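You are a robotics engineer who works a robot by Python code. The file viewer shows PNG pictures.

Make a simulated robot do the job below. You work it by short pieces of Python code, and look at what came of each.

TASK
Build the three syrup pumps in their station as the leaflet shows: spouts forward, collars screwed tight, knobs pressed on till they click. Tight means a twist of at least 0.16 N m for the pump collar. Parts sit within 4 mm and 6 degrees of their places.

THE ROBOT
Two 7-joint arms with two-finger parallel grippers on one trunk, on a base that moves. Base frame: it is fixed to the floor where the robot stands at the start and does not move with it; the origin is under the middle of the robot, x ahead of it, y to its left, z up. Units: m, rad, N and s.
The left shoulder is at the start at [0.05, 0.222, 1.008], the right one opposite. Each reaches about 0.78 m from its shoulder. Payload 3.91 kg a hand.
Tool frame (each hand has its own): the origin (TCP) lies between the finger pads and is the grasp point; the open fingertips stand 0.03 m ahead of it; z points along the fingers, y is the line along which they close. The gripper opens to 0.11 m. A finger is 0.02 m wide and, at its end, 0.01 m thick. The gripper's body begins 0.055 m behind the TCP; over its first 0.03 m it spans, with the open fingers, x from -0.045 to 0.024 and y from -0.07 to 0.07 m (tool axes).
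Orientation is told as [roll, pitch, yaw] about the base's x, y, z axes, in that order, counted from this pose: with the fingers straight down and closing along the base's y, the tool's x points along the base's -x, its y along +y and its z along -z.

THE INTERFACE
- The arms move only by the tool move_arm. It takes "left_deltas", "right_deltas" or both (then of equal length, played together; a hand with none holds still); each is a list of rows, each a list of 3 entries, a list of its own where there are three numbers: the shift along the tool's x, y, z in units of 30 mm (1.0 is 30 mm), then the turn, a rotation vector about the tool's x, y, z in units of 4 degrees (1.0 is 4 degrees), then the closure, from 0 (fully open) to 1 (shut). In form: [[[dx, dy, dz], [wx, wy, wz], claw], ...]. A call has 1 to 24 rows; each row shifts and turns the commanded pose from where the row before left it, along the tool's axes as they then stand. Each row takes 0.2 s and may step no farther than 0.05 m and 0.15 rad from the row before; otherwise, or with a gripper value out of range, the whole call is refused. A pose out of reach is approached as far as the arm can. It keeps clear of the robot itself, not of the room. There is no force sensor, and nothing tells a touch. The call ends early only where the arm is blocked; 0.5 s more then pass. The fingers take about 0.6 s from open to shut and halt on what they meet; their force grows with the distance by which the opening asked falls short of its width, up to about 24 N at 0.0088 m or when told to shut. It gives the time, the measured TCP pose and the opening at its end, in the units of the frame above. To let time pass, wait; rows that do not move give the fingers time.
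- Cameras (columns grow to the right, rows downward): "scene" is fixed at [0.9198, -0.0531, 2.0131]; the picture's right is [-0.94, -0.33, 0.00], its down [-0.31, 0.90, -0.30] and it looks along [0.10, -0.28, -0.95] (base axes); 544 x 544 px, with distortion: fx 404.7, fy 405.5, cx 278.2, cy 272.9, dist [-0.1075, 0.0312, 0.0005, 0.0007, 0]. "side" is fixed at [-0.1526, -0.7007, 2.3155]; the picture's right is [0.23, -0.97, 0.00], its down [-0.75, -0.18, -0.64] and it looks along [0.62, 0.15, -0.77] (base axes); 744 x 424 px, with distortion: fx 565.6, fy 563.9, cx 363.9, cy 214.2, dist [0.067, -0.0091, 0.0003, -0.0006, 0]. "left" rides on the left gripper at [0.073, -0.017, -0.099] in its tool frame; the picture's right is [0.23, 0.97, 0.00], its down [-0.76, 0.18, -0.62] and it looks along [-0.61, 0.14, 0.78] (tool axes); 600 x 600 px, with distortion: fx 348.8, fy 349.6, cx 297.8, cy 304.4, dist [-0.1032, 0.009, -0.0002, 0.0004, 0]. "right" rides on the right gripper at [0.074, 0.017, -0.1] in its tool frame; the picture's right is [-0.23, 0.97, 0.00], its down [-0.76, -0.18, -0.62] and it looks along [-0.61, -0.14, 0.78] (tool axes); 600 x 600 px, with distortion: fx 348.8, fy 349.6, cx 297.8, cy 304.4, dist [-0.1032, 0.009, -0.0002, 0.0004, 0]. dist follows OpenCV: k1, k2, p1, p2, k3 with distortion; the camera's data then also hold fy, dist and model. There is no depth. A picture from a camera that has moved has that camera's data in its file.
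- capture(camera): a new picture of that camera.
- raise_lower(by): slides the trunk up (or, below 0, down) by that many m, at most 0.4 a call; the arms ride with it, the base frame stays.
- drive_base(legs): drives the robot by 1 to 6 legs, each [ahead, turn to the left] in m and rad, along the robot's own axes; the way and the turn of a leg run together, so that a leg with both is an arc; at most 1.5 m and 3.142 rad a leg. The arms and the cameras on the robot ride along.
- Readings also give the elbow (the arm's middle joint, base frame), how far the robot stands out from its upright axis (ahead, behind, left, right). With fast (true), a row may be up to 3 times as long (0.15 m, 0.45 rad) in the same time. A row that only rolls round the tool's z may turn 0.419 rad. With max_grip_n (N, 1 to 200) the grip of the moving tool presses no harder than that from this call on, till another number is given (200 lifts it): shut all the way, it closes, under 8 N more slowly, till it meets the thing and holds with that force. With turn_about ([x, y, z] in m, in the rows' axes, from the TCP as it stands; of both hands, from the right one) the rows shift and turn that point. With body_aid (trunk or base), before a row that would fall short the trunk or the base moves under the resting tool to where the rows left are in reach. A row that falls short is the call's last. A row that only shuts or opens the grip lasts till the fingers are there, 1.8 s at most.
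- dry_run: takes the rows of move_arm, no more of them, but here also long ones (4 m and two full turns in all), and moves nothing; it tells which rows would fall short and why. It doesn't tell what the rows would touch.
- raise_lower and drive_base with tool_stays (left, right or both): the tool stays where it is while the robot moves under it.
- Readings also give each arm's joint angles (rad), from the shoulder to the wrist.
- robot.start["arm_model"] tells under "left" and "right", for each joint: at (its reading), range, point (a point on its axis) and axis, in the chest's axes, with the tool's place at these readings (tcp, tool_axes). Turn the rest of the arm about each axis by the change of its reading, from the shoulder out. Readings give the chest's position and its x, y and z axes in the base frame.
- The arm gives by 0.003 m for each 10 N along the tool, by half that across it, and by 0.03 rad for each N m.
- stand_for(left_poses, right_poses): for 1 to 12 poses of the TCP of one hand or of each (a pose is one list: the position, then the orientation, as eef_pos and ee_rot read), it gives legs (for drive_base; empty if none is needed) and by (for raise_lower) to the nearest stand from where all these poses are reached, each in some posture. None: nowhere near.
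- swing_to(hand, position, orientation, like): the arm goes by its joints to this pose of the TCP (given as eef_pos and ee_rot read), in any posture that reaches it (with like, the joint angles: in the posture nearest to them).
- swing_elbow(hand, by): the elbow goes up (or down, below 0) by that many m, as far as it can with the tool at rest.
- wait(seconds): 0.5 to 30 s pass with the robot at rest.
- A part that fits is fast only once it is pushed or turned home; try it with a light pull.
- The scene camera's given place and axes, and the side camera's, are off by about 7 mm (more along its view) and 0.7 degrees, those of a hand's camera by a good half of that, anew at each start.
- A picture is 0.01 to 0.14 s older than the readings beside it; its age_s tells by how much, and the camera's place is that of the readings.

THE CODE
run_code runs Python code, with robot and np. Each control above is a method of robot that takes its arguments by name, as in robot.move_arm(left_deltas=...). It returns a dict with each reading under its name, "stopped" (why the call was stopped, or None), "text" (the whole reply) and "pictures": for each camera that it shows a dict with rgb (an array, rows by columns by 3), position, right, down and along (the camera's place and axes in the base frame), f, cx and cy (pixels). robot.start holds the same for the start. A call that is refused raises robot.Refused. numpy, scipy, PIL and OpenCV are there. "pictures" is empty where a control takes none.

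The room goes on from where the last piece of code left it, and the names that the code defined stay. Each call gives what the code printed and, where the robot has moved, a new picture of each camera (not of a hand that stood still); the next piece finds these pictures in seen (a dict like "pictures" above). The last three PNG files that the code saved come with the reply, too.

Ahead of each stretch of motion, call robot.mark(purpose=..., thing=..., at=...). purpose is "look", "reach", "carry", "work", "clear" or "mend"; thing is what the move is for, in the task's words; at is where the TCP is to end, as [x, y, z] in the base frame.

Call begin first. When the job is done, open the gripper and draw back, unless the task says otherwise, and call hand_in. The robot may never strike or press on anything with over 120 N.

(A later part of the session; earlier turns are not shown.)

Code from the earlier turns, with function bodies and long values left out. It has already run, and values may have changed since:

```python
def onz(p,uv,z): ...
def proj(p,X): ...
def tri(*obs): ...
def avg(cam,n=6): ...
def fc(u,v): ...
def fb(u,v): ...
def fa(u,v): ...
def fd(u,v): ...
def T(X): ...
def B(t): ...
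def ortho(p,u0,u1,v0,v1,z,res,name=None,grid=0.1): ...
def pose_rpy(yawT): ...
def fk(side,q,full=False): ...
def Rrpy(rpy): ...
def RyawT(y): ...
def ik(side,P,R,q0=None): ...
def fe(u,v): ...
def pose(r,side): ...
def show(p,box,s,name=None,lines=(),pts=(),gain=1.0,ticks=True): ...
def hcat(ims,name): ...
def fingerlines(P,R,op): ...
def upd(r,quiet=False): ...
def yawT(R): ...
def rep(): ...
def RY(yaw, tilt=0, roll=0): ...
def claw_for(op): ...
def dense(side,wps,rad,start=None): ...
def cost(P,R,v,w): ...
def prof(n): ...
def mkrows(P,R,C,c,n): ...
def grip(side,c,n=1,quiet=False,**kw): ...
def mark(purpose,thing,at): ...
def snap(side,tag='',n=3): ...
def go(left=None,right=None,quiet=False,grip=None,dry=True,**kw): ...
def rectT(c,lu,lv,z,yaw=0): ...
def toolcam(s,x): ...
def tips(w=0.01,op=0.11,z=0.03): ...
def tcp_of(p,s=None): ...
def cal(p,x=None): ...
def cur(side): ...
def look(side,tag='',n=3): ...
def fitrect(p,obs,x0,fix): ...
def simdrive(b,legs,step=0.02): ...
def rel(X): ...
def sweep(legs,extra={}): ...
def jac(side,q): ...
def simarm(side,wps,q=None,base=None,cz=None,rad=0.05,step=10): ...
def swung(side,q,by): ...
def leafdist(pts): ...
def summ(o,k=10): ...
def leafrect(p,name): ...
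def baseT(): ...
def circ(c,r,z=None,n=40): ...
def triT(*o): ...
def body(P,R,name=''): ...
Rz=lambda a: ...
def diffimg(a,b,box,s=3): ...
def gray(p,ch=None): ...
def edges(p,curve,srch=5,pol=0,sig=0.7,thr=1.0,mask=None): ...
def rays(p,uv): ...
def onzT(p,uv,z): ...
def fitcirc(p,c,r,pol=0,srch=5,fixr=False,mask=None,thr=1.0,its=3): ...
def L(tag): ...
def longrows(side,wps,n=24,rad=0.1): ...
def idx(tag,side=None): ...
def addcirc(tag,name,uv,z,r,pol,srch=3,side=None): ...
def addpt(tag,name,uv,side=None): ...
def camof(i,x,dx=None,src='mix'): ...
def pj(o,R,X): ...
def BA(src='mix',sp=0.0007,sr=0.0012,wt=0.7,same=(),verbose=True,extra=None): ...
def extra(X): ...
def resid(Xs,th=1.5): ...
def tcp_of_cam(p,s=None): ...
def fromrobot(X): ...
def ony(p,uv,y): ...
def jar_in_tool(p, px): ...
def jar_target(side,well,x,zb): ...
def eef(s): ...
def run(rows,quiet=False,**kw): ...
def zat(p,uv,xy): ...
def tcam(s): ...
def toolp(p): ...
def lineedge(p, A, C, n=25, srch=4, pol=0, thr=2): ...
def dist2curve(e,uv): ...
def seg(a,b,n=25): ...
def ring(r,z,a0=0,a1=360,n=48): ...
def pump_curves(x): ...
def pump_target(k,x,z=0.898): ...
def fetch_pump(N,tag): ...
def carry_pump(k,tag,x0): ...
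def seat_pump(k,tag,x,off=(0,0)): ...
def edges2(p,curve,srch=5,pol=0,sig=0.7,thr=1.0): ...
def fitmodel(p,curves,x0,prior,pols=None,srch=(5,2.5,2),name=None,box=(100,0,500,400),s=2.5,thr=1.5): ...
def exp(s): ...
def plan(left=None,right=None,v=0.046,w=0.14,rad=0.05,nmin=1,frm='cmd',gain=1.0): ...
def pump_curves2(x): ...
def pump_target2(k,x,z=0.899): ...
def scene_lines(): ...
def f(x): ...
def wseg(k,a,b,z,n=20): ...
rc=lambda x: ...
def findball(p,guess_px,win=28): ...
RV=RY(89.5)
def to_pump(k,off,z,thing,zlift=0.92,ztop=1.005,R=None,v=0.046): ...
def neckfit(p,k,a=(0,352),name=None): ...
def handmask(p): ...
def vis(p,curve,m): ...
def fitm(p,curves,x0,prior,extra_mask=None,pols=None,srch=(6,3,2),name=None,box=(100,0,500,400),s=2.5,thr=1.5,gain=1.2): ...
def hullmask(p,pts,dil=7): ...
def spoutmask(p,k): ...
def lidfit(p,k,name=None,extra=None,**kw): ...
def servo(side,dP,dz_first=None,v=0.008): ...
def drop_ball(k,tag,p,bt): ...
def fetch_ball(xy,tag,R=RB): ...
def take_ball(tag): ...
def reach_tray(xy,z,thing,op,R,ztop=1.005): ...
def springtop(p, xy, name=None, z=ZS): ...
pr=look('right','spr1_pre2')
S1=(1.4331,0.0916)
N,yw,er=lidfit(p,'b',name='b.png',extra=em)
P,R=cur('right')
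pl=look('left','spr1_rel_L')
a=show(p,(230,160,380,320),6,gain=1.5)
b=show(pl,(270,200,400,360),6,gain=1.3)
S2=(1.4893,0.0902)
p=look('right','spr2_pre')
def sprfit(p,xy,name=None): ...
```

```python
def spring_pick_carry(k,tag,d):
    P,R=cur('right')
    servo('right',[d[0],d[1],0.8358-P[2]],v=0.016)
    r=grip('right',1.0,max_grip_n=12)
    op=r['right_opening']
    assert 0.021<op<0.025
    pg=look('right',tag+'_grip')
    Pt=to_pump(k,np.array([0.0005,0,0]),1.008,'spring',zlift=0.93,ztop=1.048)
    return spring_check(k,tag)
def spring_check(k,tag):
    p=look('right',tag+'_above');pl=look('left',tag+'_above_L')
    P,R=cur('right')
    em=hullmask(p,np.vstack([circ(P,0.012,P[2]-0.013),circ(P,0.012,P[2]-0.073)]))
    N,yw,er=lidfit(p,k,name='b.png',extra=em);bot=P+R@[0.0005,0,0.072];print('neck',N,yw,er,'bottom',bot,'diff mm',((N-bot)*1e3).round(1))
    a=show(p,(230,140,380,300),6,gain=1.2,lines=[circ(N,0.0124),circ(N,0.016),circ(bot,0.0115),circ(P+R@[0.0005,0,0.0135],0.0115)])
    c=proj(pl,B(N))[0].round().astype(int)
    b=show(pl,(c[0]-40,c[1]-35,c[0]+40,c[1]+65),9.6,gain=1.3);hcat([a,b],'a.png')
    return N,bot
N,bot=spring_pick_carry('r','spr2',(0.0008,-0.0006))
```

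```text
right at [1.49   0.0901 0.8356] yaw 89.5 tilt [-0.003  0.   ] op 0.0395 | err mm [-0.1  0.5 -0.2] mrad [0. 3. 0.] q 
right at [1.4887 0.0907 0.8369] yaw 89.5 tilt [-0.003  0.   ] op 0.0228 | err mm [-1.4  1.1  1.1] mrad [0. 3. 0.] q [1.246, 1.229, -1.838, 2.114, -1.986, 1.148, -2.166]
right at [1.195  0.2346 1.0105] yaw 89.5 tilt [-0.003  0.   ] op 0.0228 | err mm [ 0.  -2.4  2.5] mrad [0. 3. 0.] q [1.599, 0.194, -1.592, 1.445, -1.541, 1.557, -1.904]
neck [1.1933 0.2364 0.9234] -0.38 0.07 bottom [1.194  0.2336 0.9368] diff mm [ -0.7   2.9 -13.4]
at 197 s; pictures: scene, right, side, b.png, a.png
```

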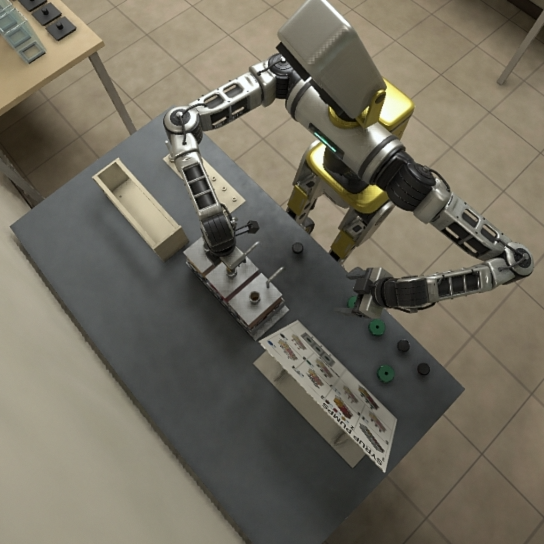

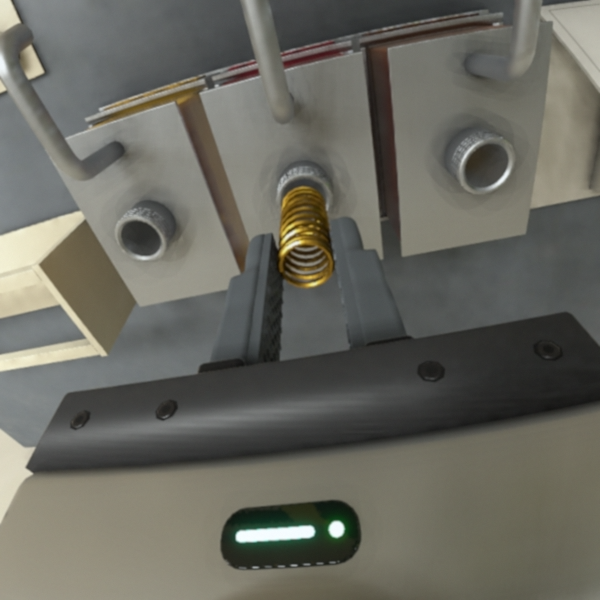

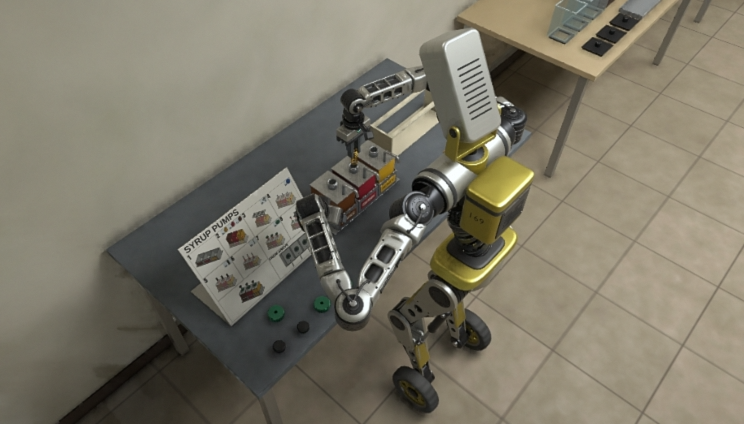

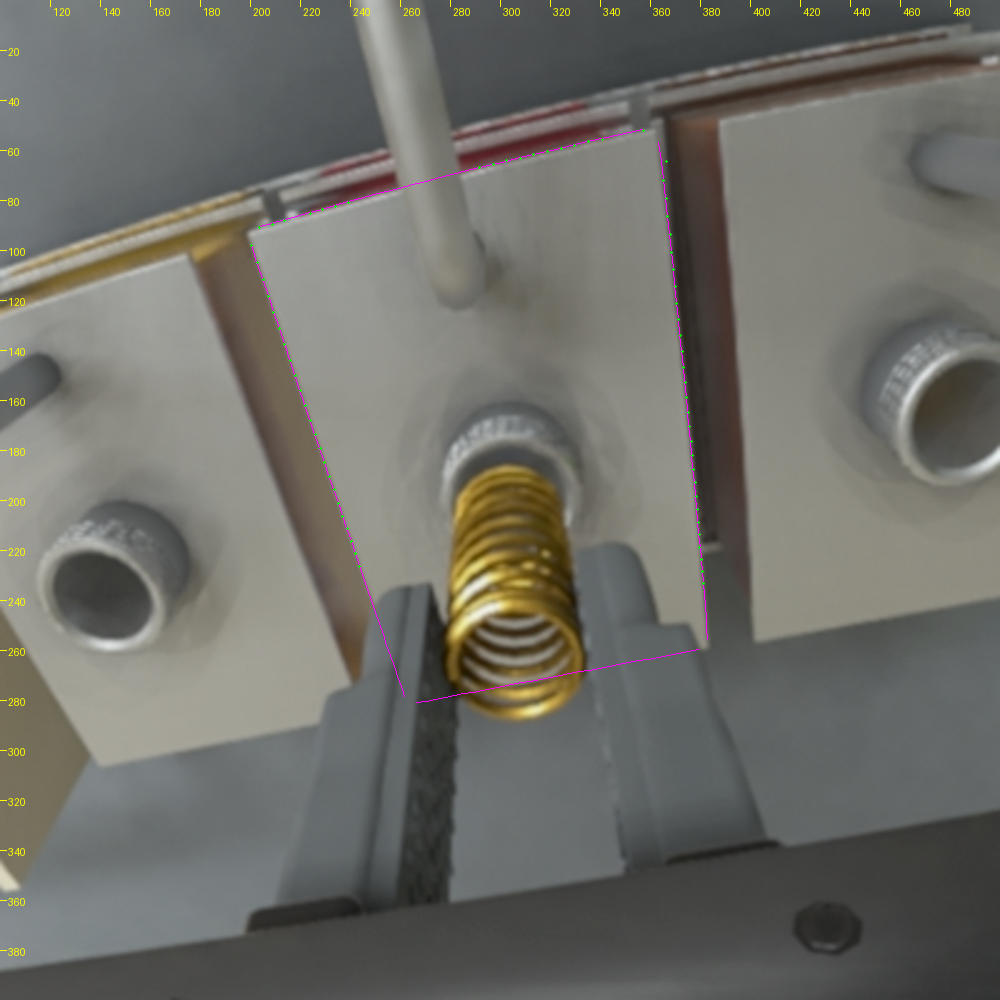

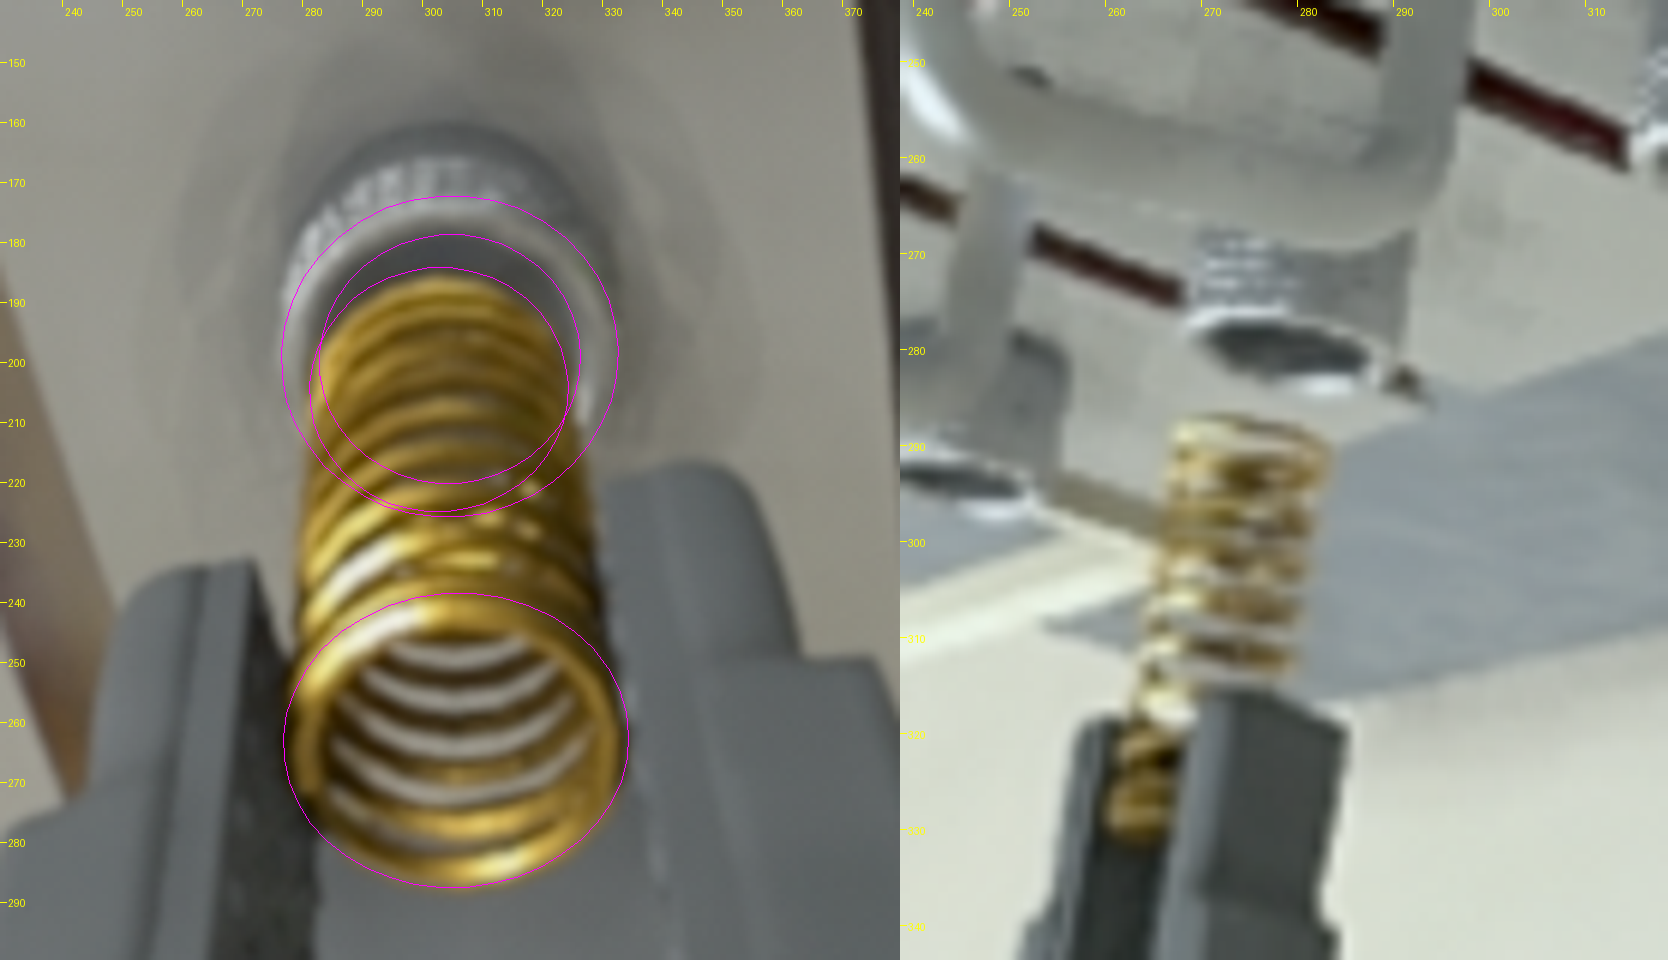

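```python
mark('carry','spring',[N[0],N[1],0.957])
servo('right',[-0.0004,0.0012,-0.008],v=0.008)
N,bot=spring_check('r','spr2b')
```

```text
right at [1.1947 0.2366 1.0005] yaw 89.5 tilt [-0.003  0.   ] op 0.0228 | err mm [ 0.1 -1.6  0.5] mrad [0. 3. 0.] q 
neck [1.1927 0.2375 0.923 ] -0.36 0.07 bottom [1.1923 0.2373 0.9284] diff mm [ 0.4  0.2 -5.4]
at 198 s; pictures: scene, right, side, b.png, a.png
```

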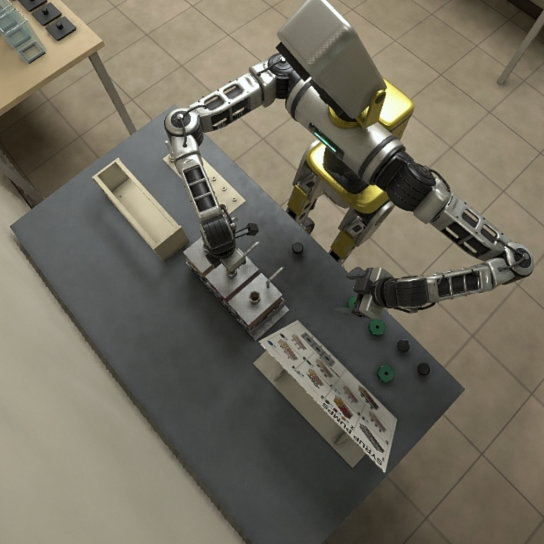

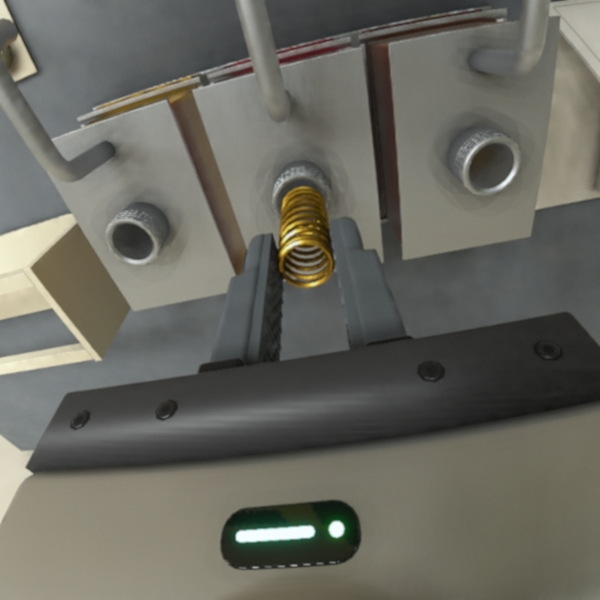

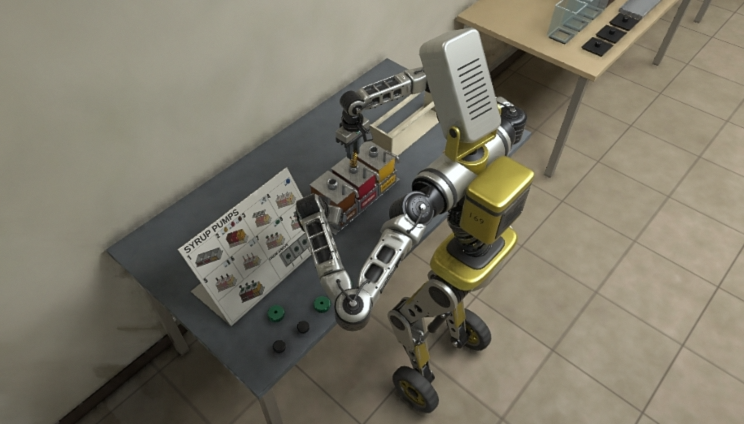

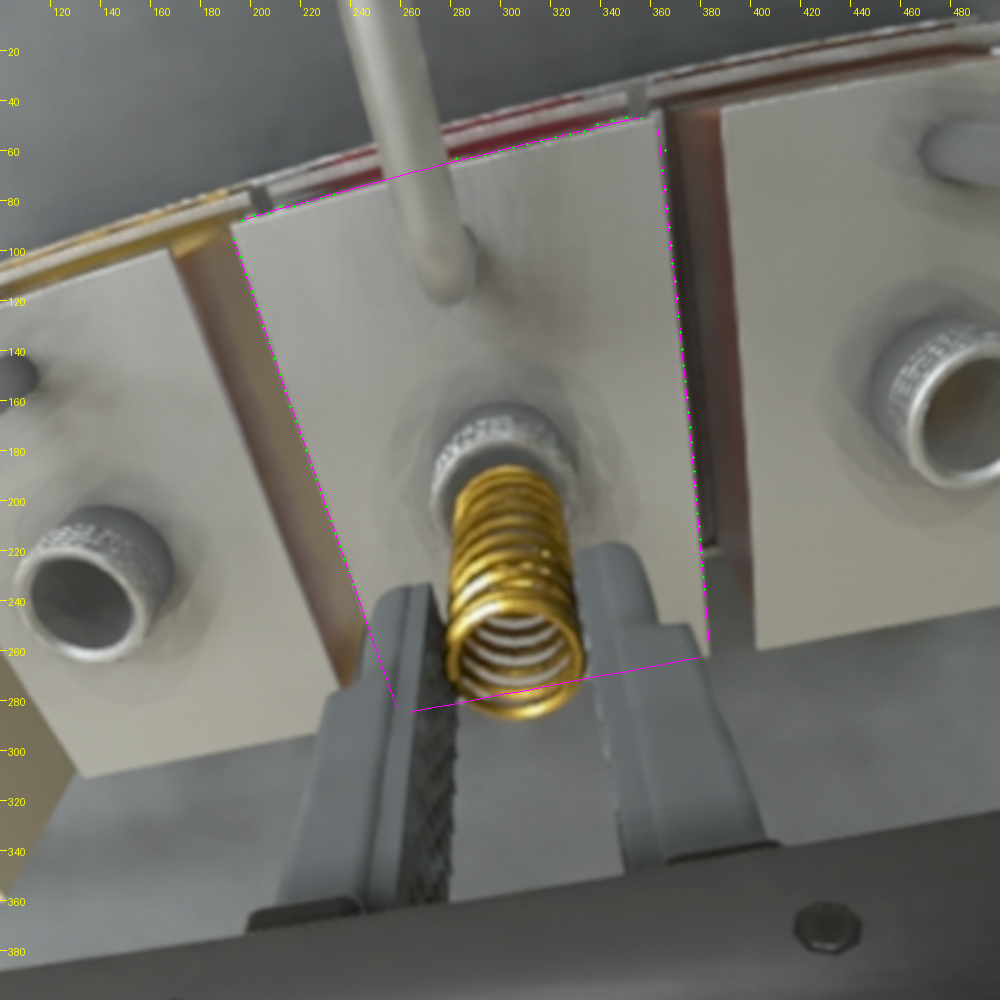

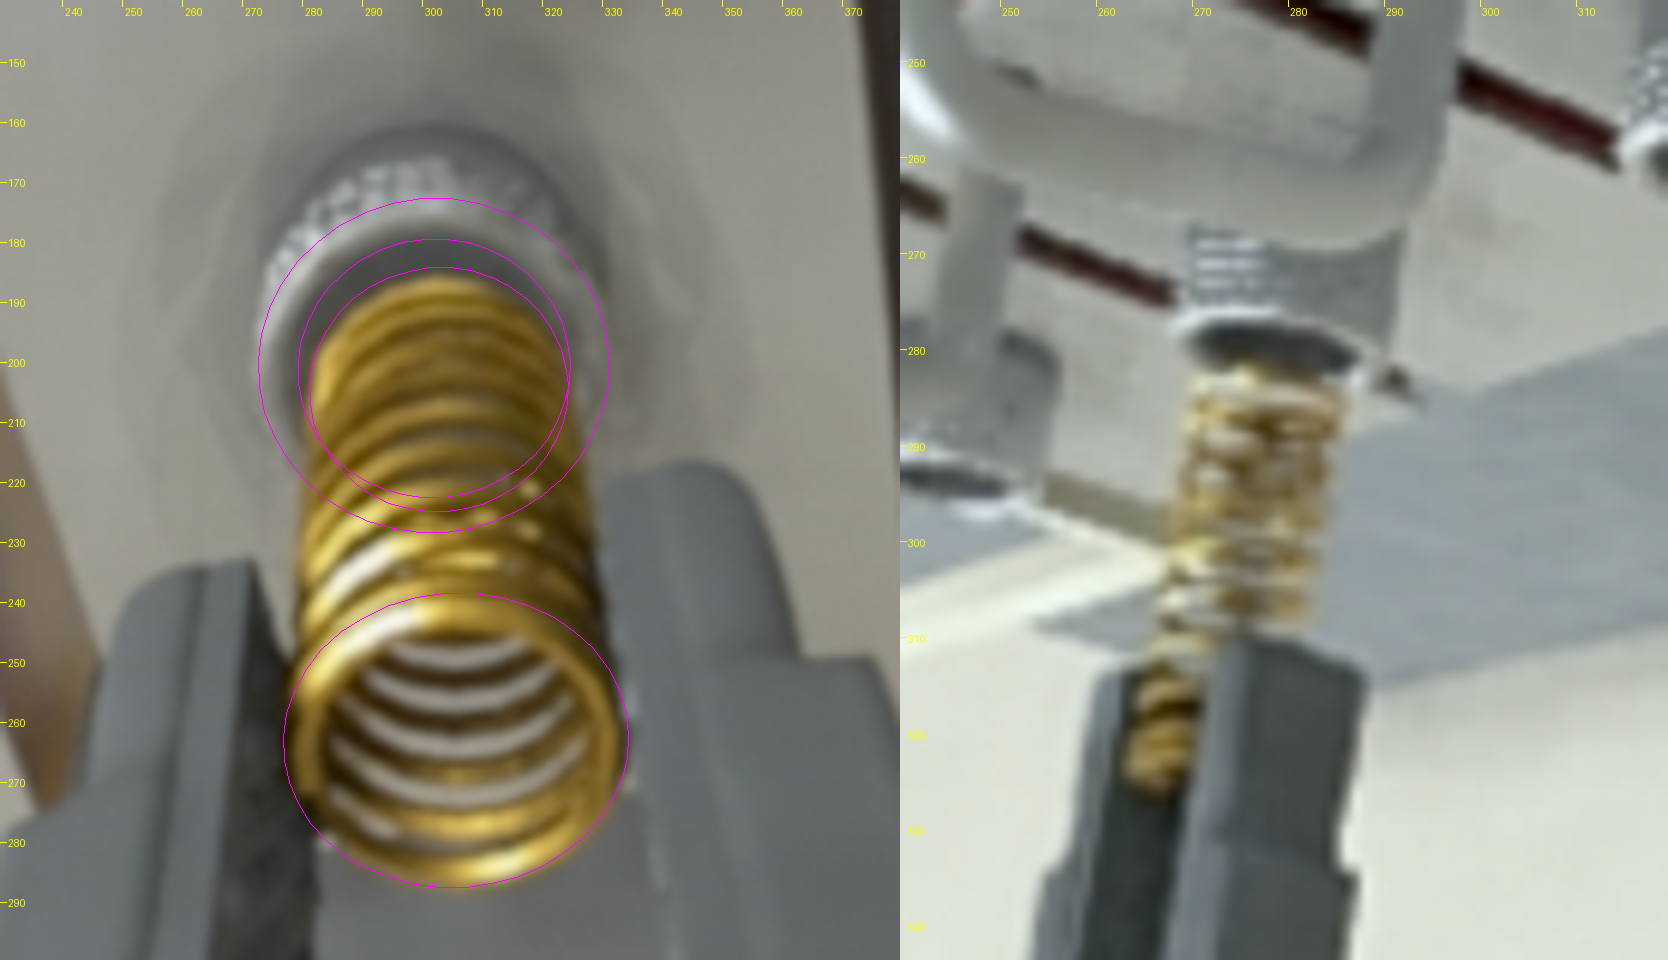

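```python
def spring_in(k,tag,d):
    P,R=cur('right');p0=look('right',tag+'_0')
    servo('right',[d[0],d[1],0.957-P[2]],dz_first=-0.003,v=0.012)
    p=look('right',tag+'_in');pl=look('left',tag+'_in_L')
    # spring top (far half) must be where it was
    g=lambda q:(q['rgb'][268:295,275:340,0].astype(float)-q['rgb'][268:295,275:340,2])
    cc=np.corrcoef(g(p0).ravel(),g(p).ravel())[0,1];print('corr',cc)
    a=show(p,(230,160,380,320),4,gain=1.2);ims=[a]
    if cc>0.7:
        mark('clear','spring',cur('right')[0])
        grip('right',claw_for(0.040),quiet=True)
        p=look('right',tag+'_rel');ims.append(show(p,(230,160,380,320),4,gain=1.5))
    hcat(ims,'a.png');return cc>0.7
ok=spring_in('r','spr2',(0.0004,-0.0005))
```

```text
right at [1.1937 0.2367 0.9583] yaw 89.5 tilt [-0.003  0.   ] op 0.0228 | err mm [-1.3 -1.   1.7] mrad [0. 3. 0.] q 
corr 0.9828662640534632
right at [1.1936 0.2368 0.9582] yaw 89.5 tilt [-0.003  0.   ] op 0.0399 | err mm [-1.4 -0.9  1.6] mrad [0. 3. 0.] q
at 200 s; pictures: scene, right, side, a.png
```

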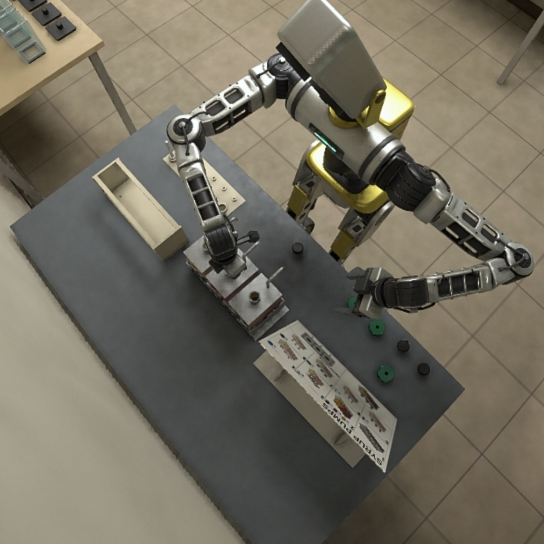

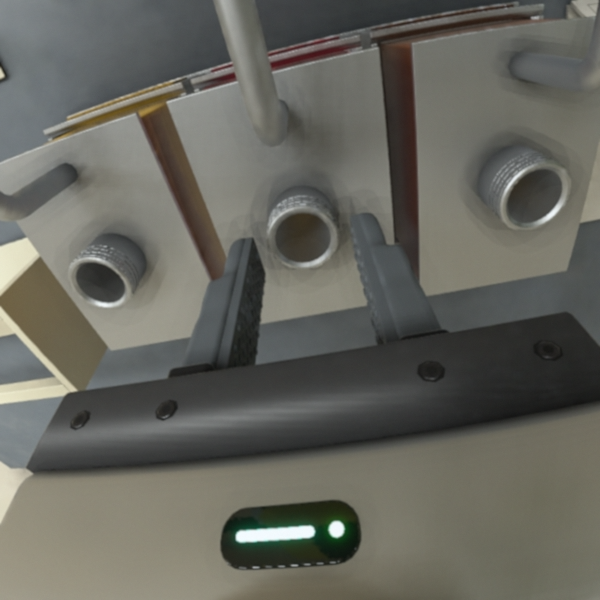

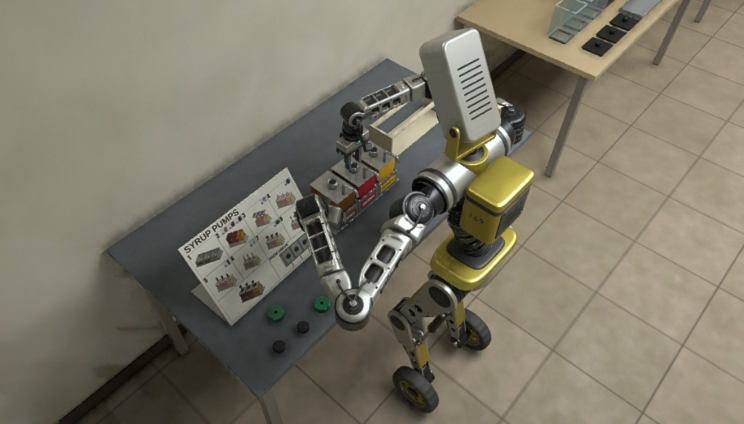

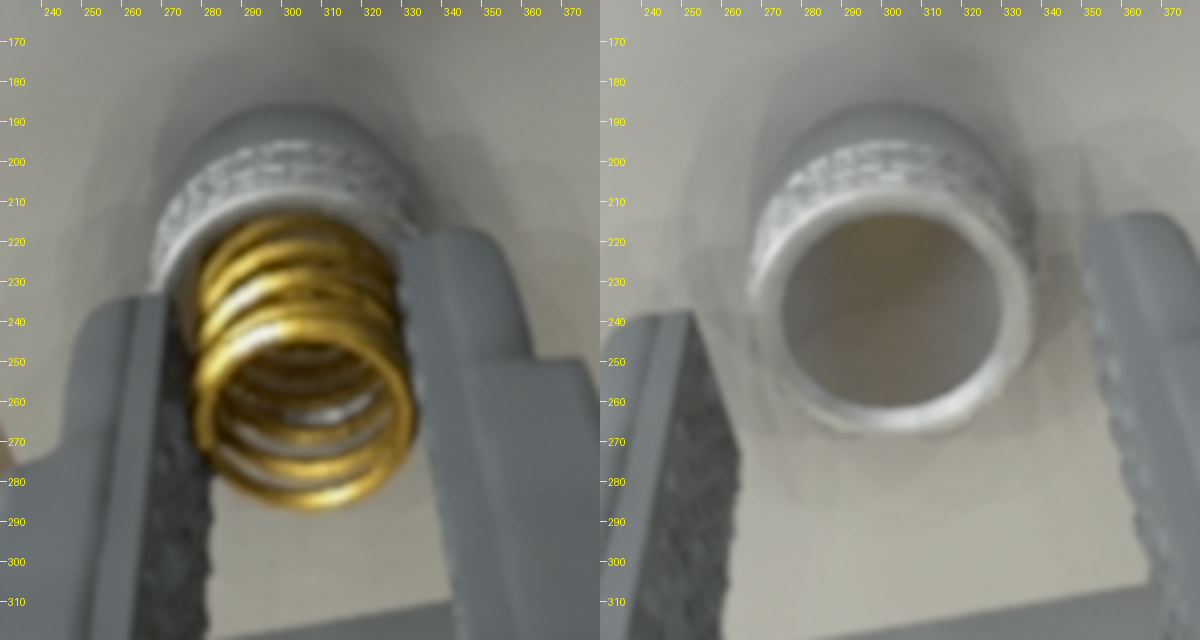

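```python
S3=(1.5453,0.0893)
reach_tray(S3,0.865,'spring',0.040,RV,ztop=1.0)
p=look('right','spr3_pre');P,R=cur('right');print(P)
c,e=sprfit(p,(1.544,0.089),'b.png');print(c,e,(c-P[:2])*1e3)
```

```text
right at [1.545  0.0901 0.8667] yaw 89.5 tilt [-0.003  0.   ] op 0.0399 | err mm [-0.3  0.8  1.7] mrad [0. 3. 0.] q 
[1.5437 0.0899 0.8657]
[1.5437 0.089 ] 0.3870850414911845 [-0.0436 -0.8941]
at 203 s; pictures: scene, right, side, b.png
```

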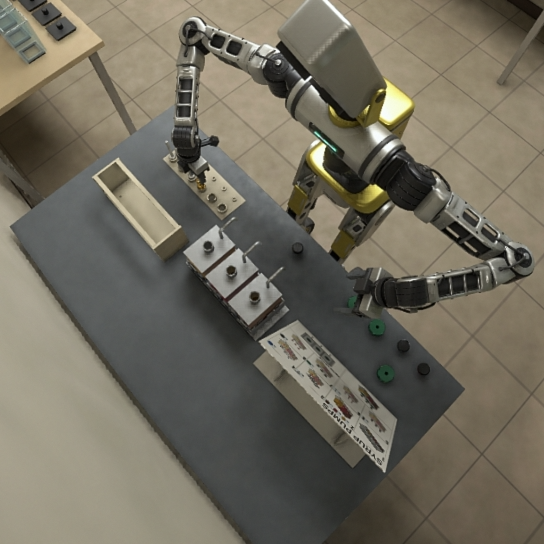

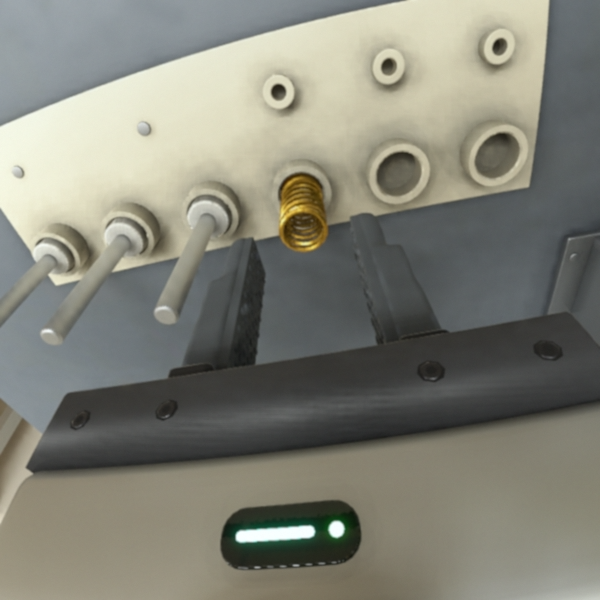

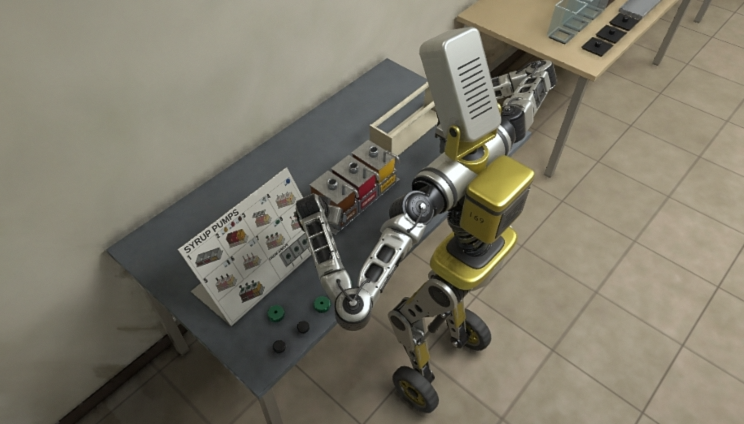

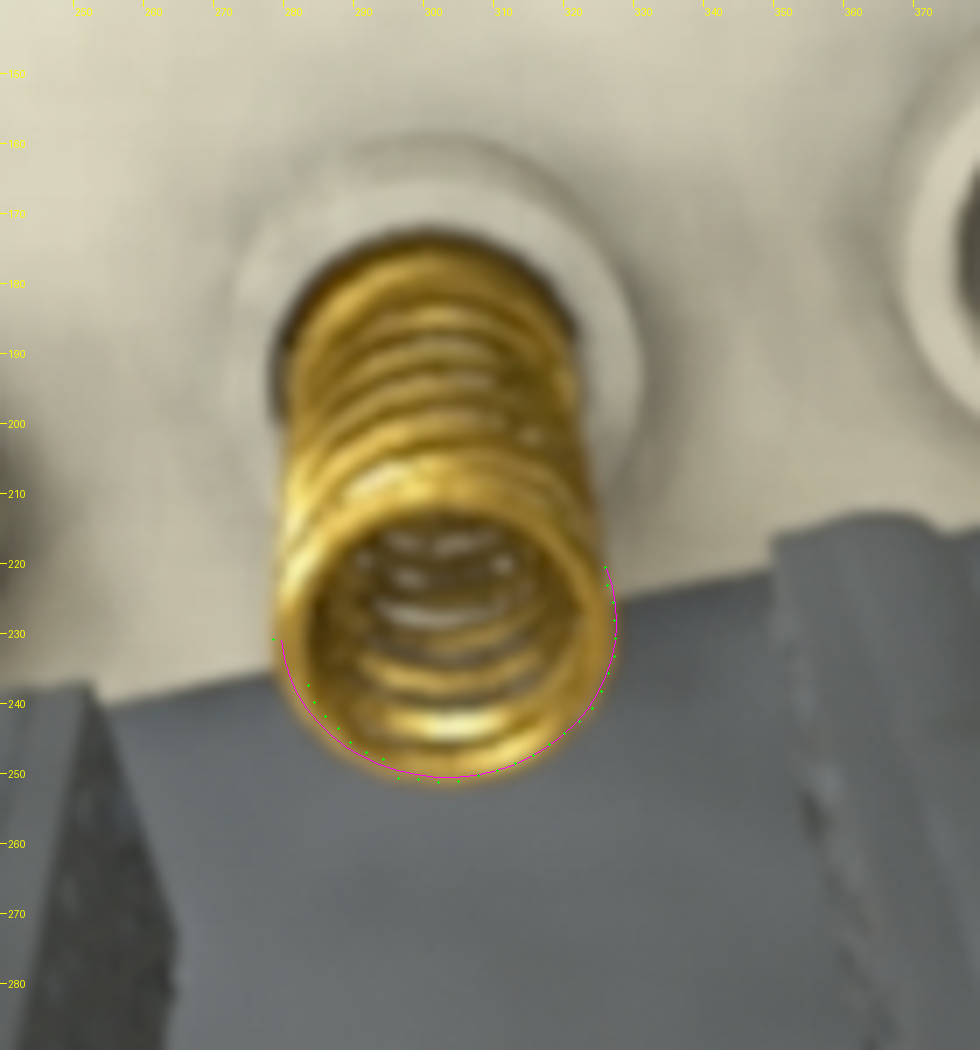

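```python
def spring_pick_carry(k,tag,d,ztop=1.048,z=1.004):
    P,R=cur('right')
    servo('right',[d[0],d[1],0.8358-P[2]],v=0.016)
    r=grip('right',1.0,max_grip_n=12)
    assert 0.021<r['right_opening']<0.025
    pg=look('right',tag+'_grip')
    Pt=to_pump(k,np.array([0.0003,0,0]),z,'spring',zlift=0.93,ztop=ztop)
    return spring_check(k,tag)
N,bot=spring_pick_carry('y','spr3',(0.0,-0.0003),ztop=1.035,z=1.005)
```

```text
right at [1.5455 0.0901 0.8348] yaw 89.5 tilt [-0.001 -0.001] op 0.0399 | err mm [ 0.2  1.1 -0.3] mrad [-1.  1.  0.] q 
right at [1.5451 0.09   0.8363] yaw 89.5 tilt [-0.001  0.   ] op 0.0232 | err mm [-0.2  1.   1.2] mrad [0. 1. 0.] q [1.278, 1.356, -1.874, 2.042, -1.923, 1.084, -2.374]
right at [1.2972 0.2372 1.0052] yaw 89.5 tilt [-0.001  0.   ] op 0.0232 | err mm [-1.4  0.8  0.2] mrad [0. 1. 0.] q [1.62, 0.497, -1.634, 1.634, -1.529, 1.527, -2.021]
neck [1.2974 0.2356 0.9226] -0.01 0.09 bottom [1.2956 0.2364 0.9315] diff mm [ 1.8 -0.9 -8.9]
at 208 s; pictures: scene, right, side, b.png, a.png
```

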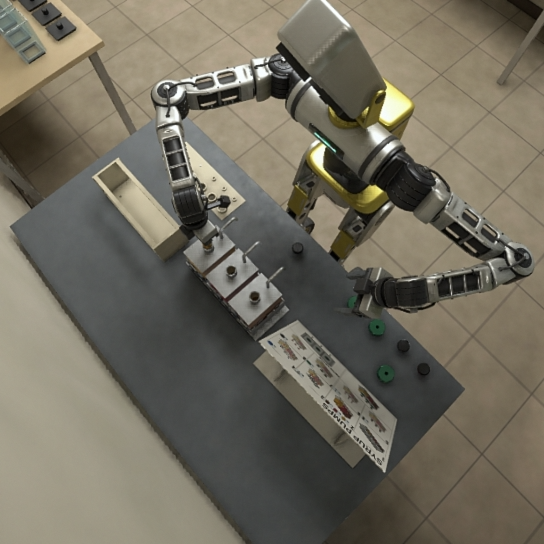

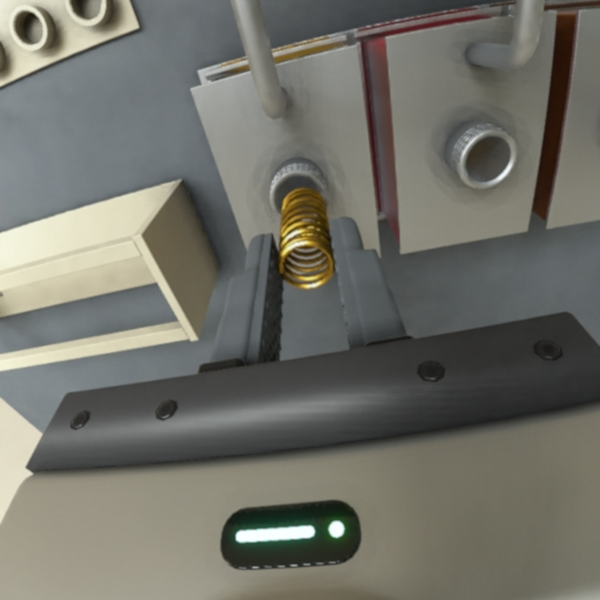

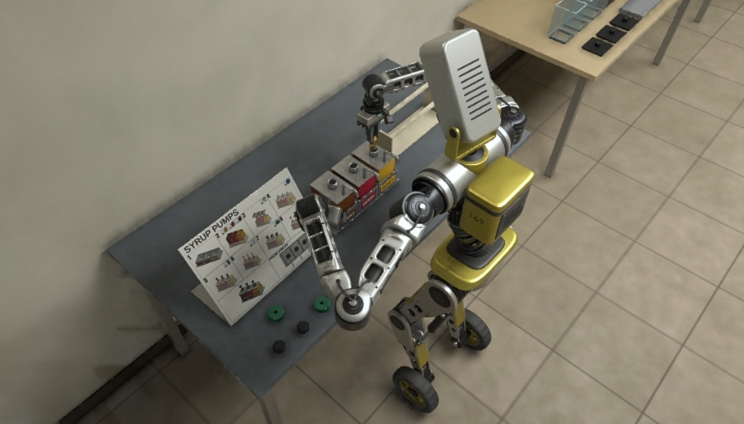

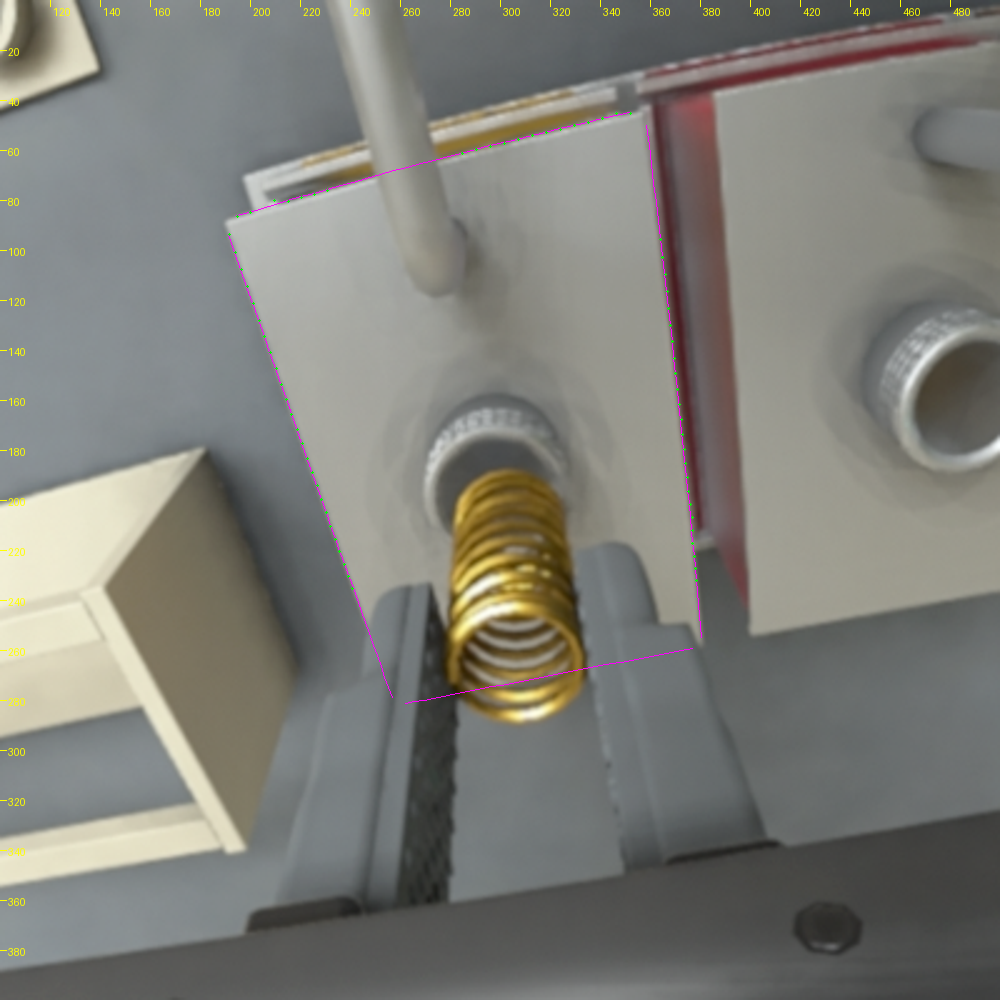

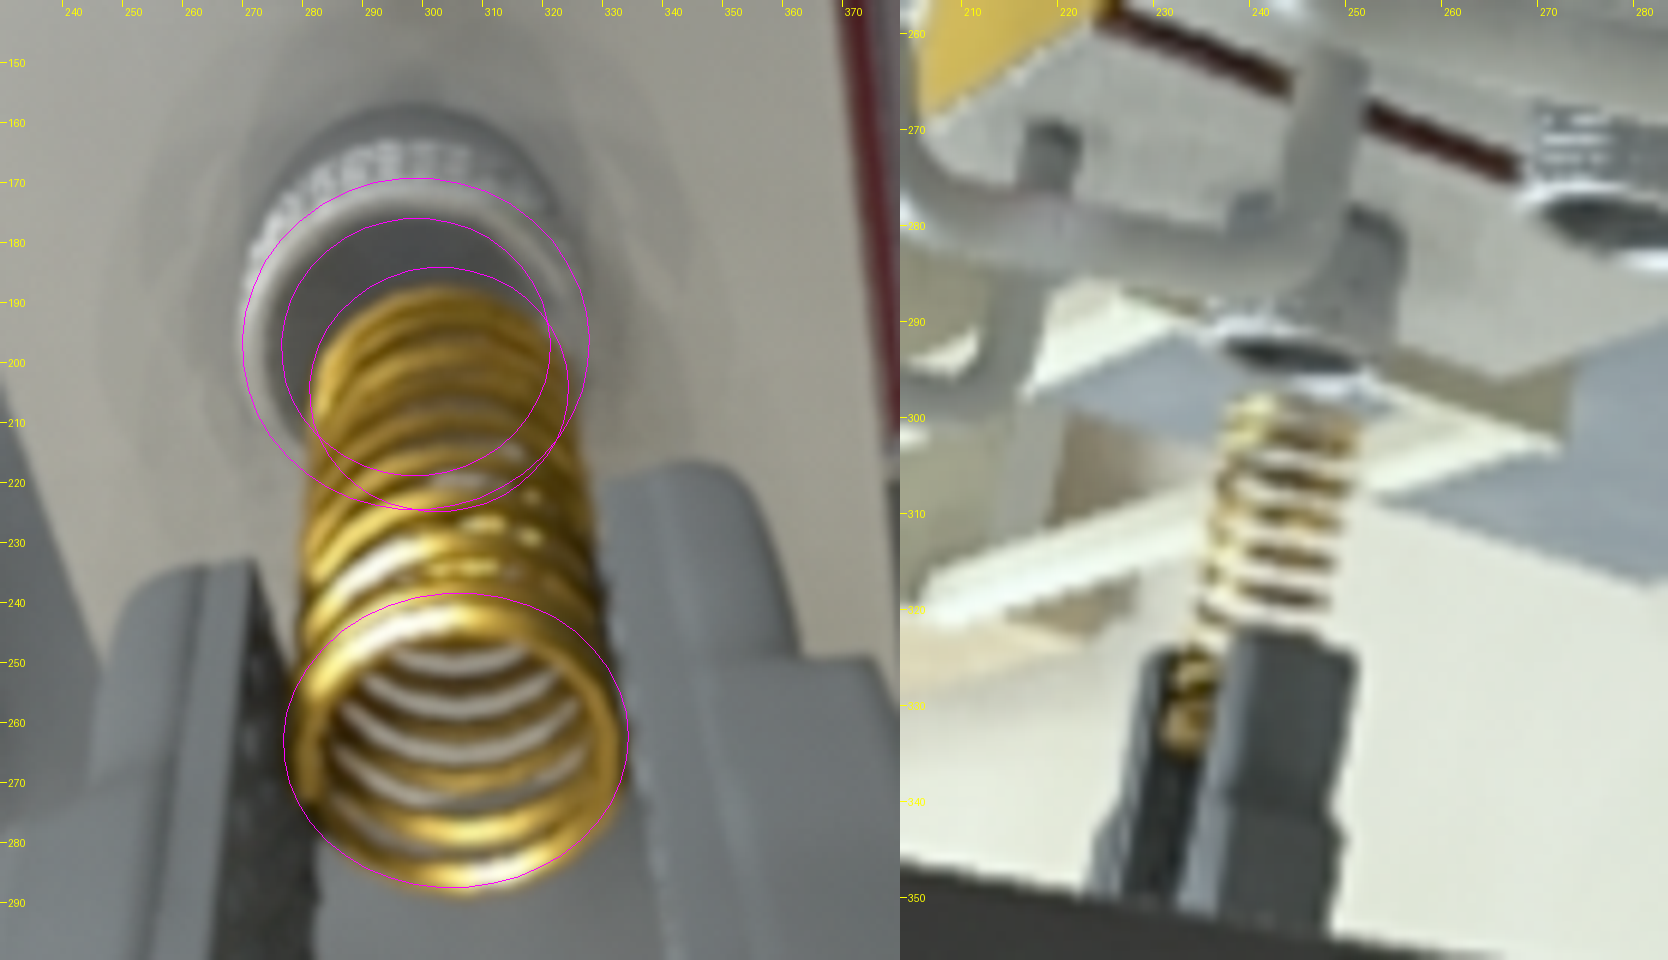

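```python
mark('carry','spring',[N[0],N[1],0.957])
servo('right',[0.0015,-0.0018,-0.0045],v=0.008)
N,bot=spring_check('y','spr3b')
```

```text
right at [1.2985 0.2345 0.9996] yaw 89.5 tilt [-0.001  0.   ] op 0.0232 | err mm [-1.6 -0.1 -0.9] mrad [0. 1. 0.] q 
neck [1.2978 0.2358 0.9239] -0.14 0.1 bottom [1.2975 0.2343 0.9281] diff mm [ 0.2  1.5 -4.2]
at 208 s; pictures: scene, right, side, b.png, a.png
```

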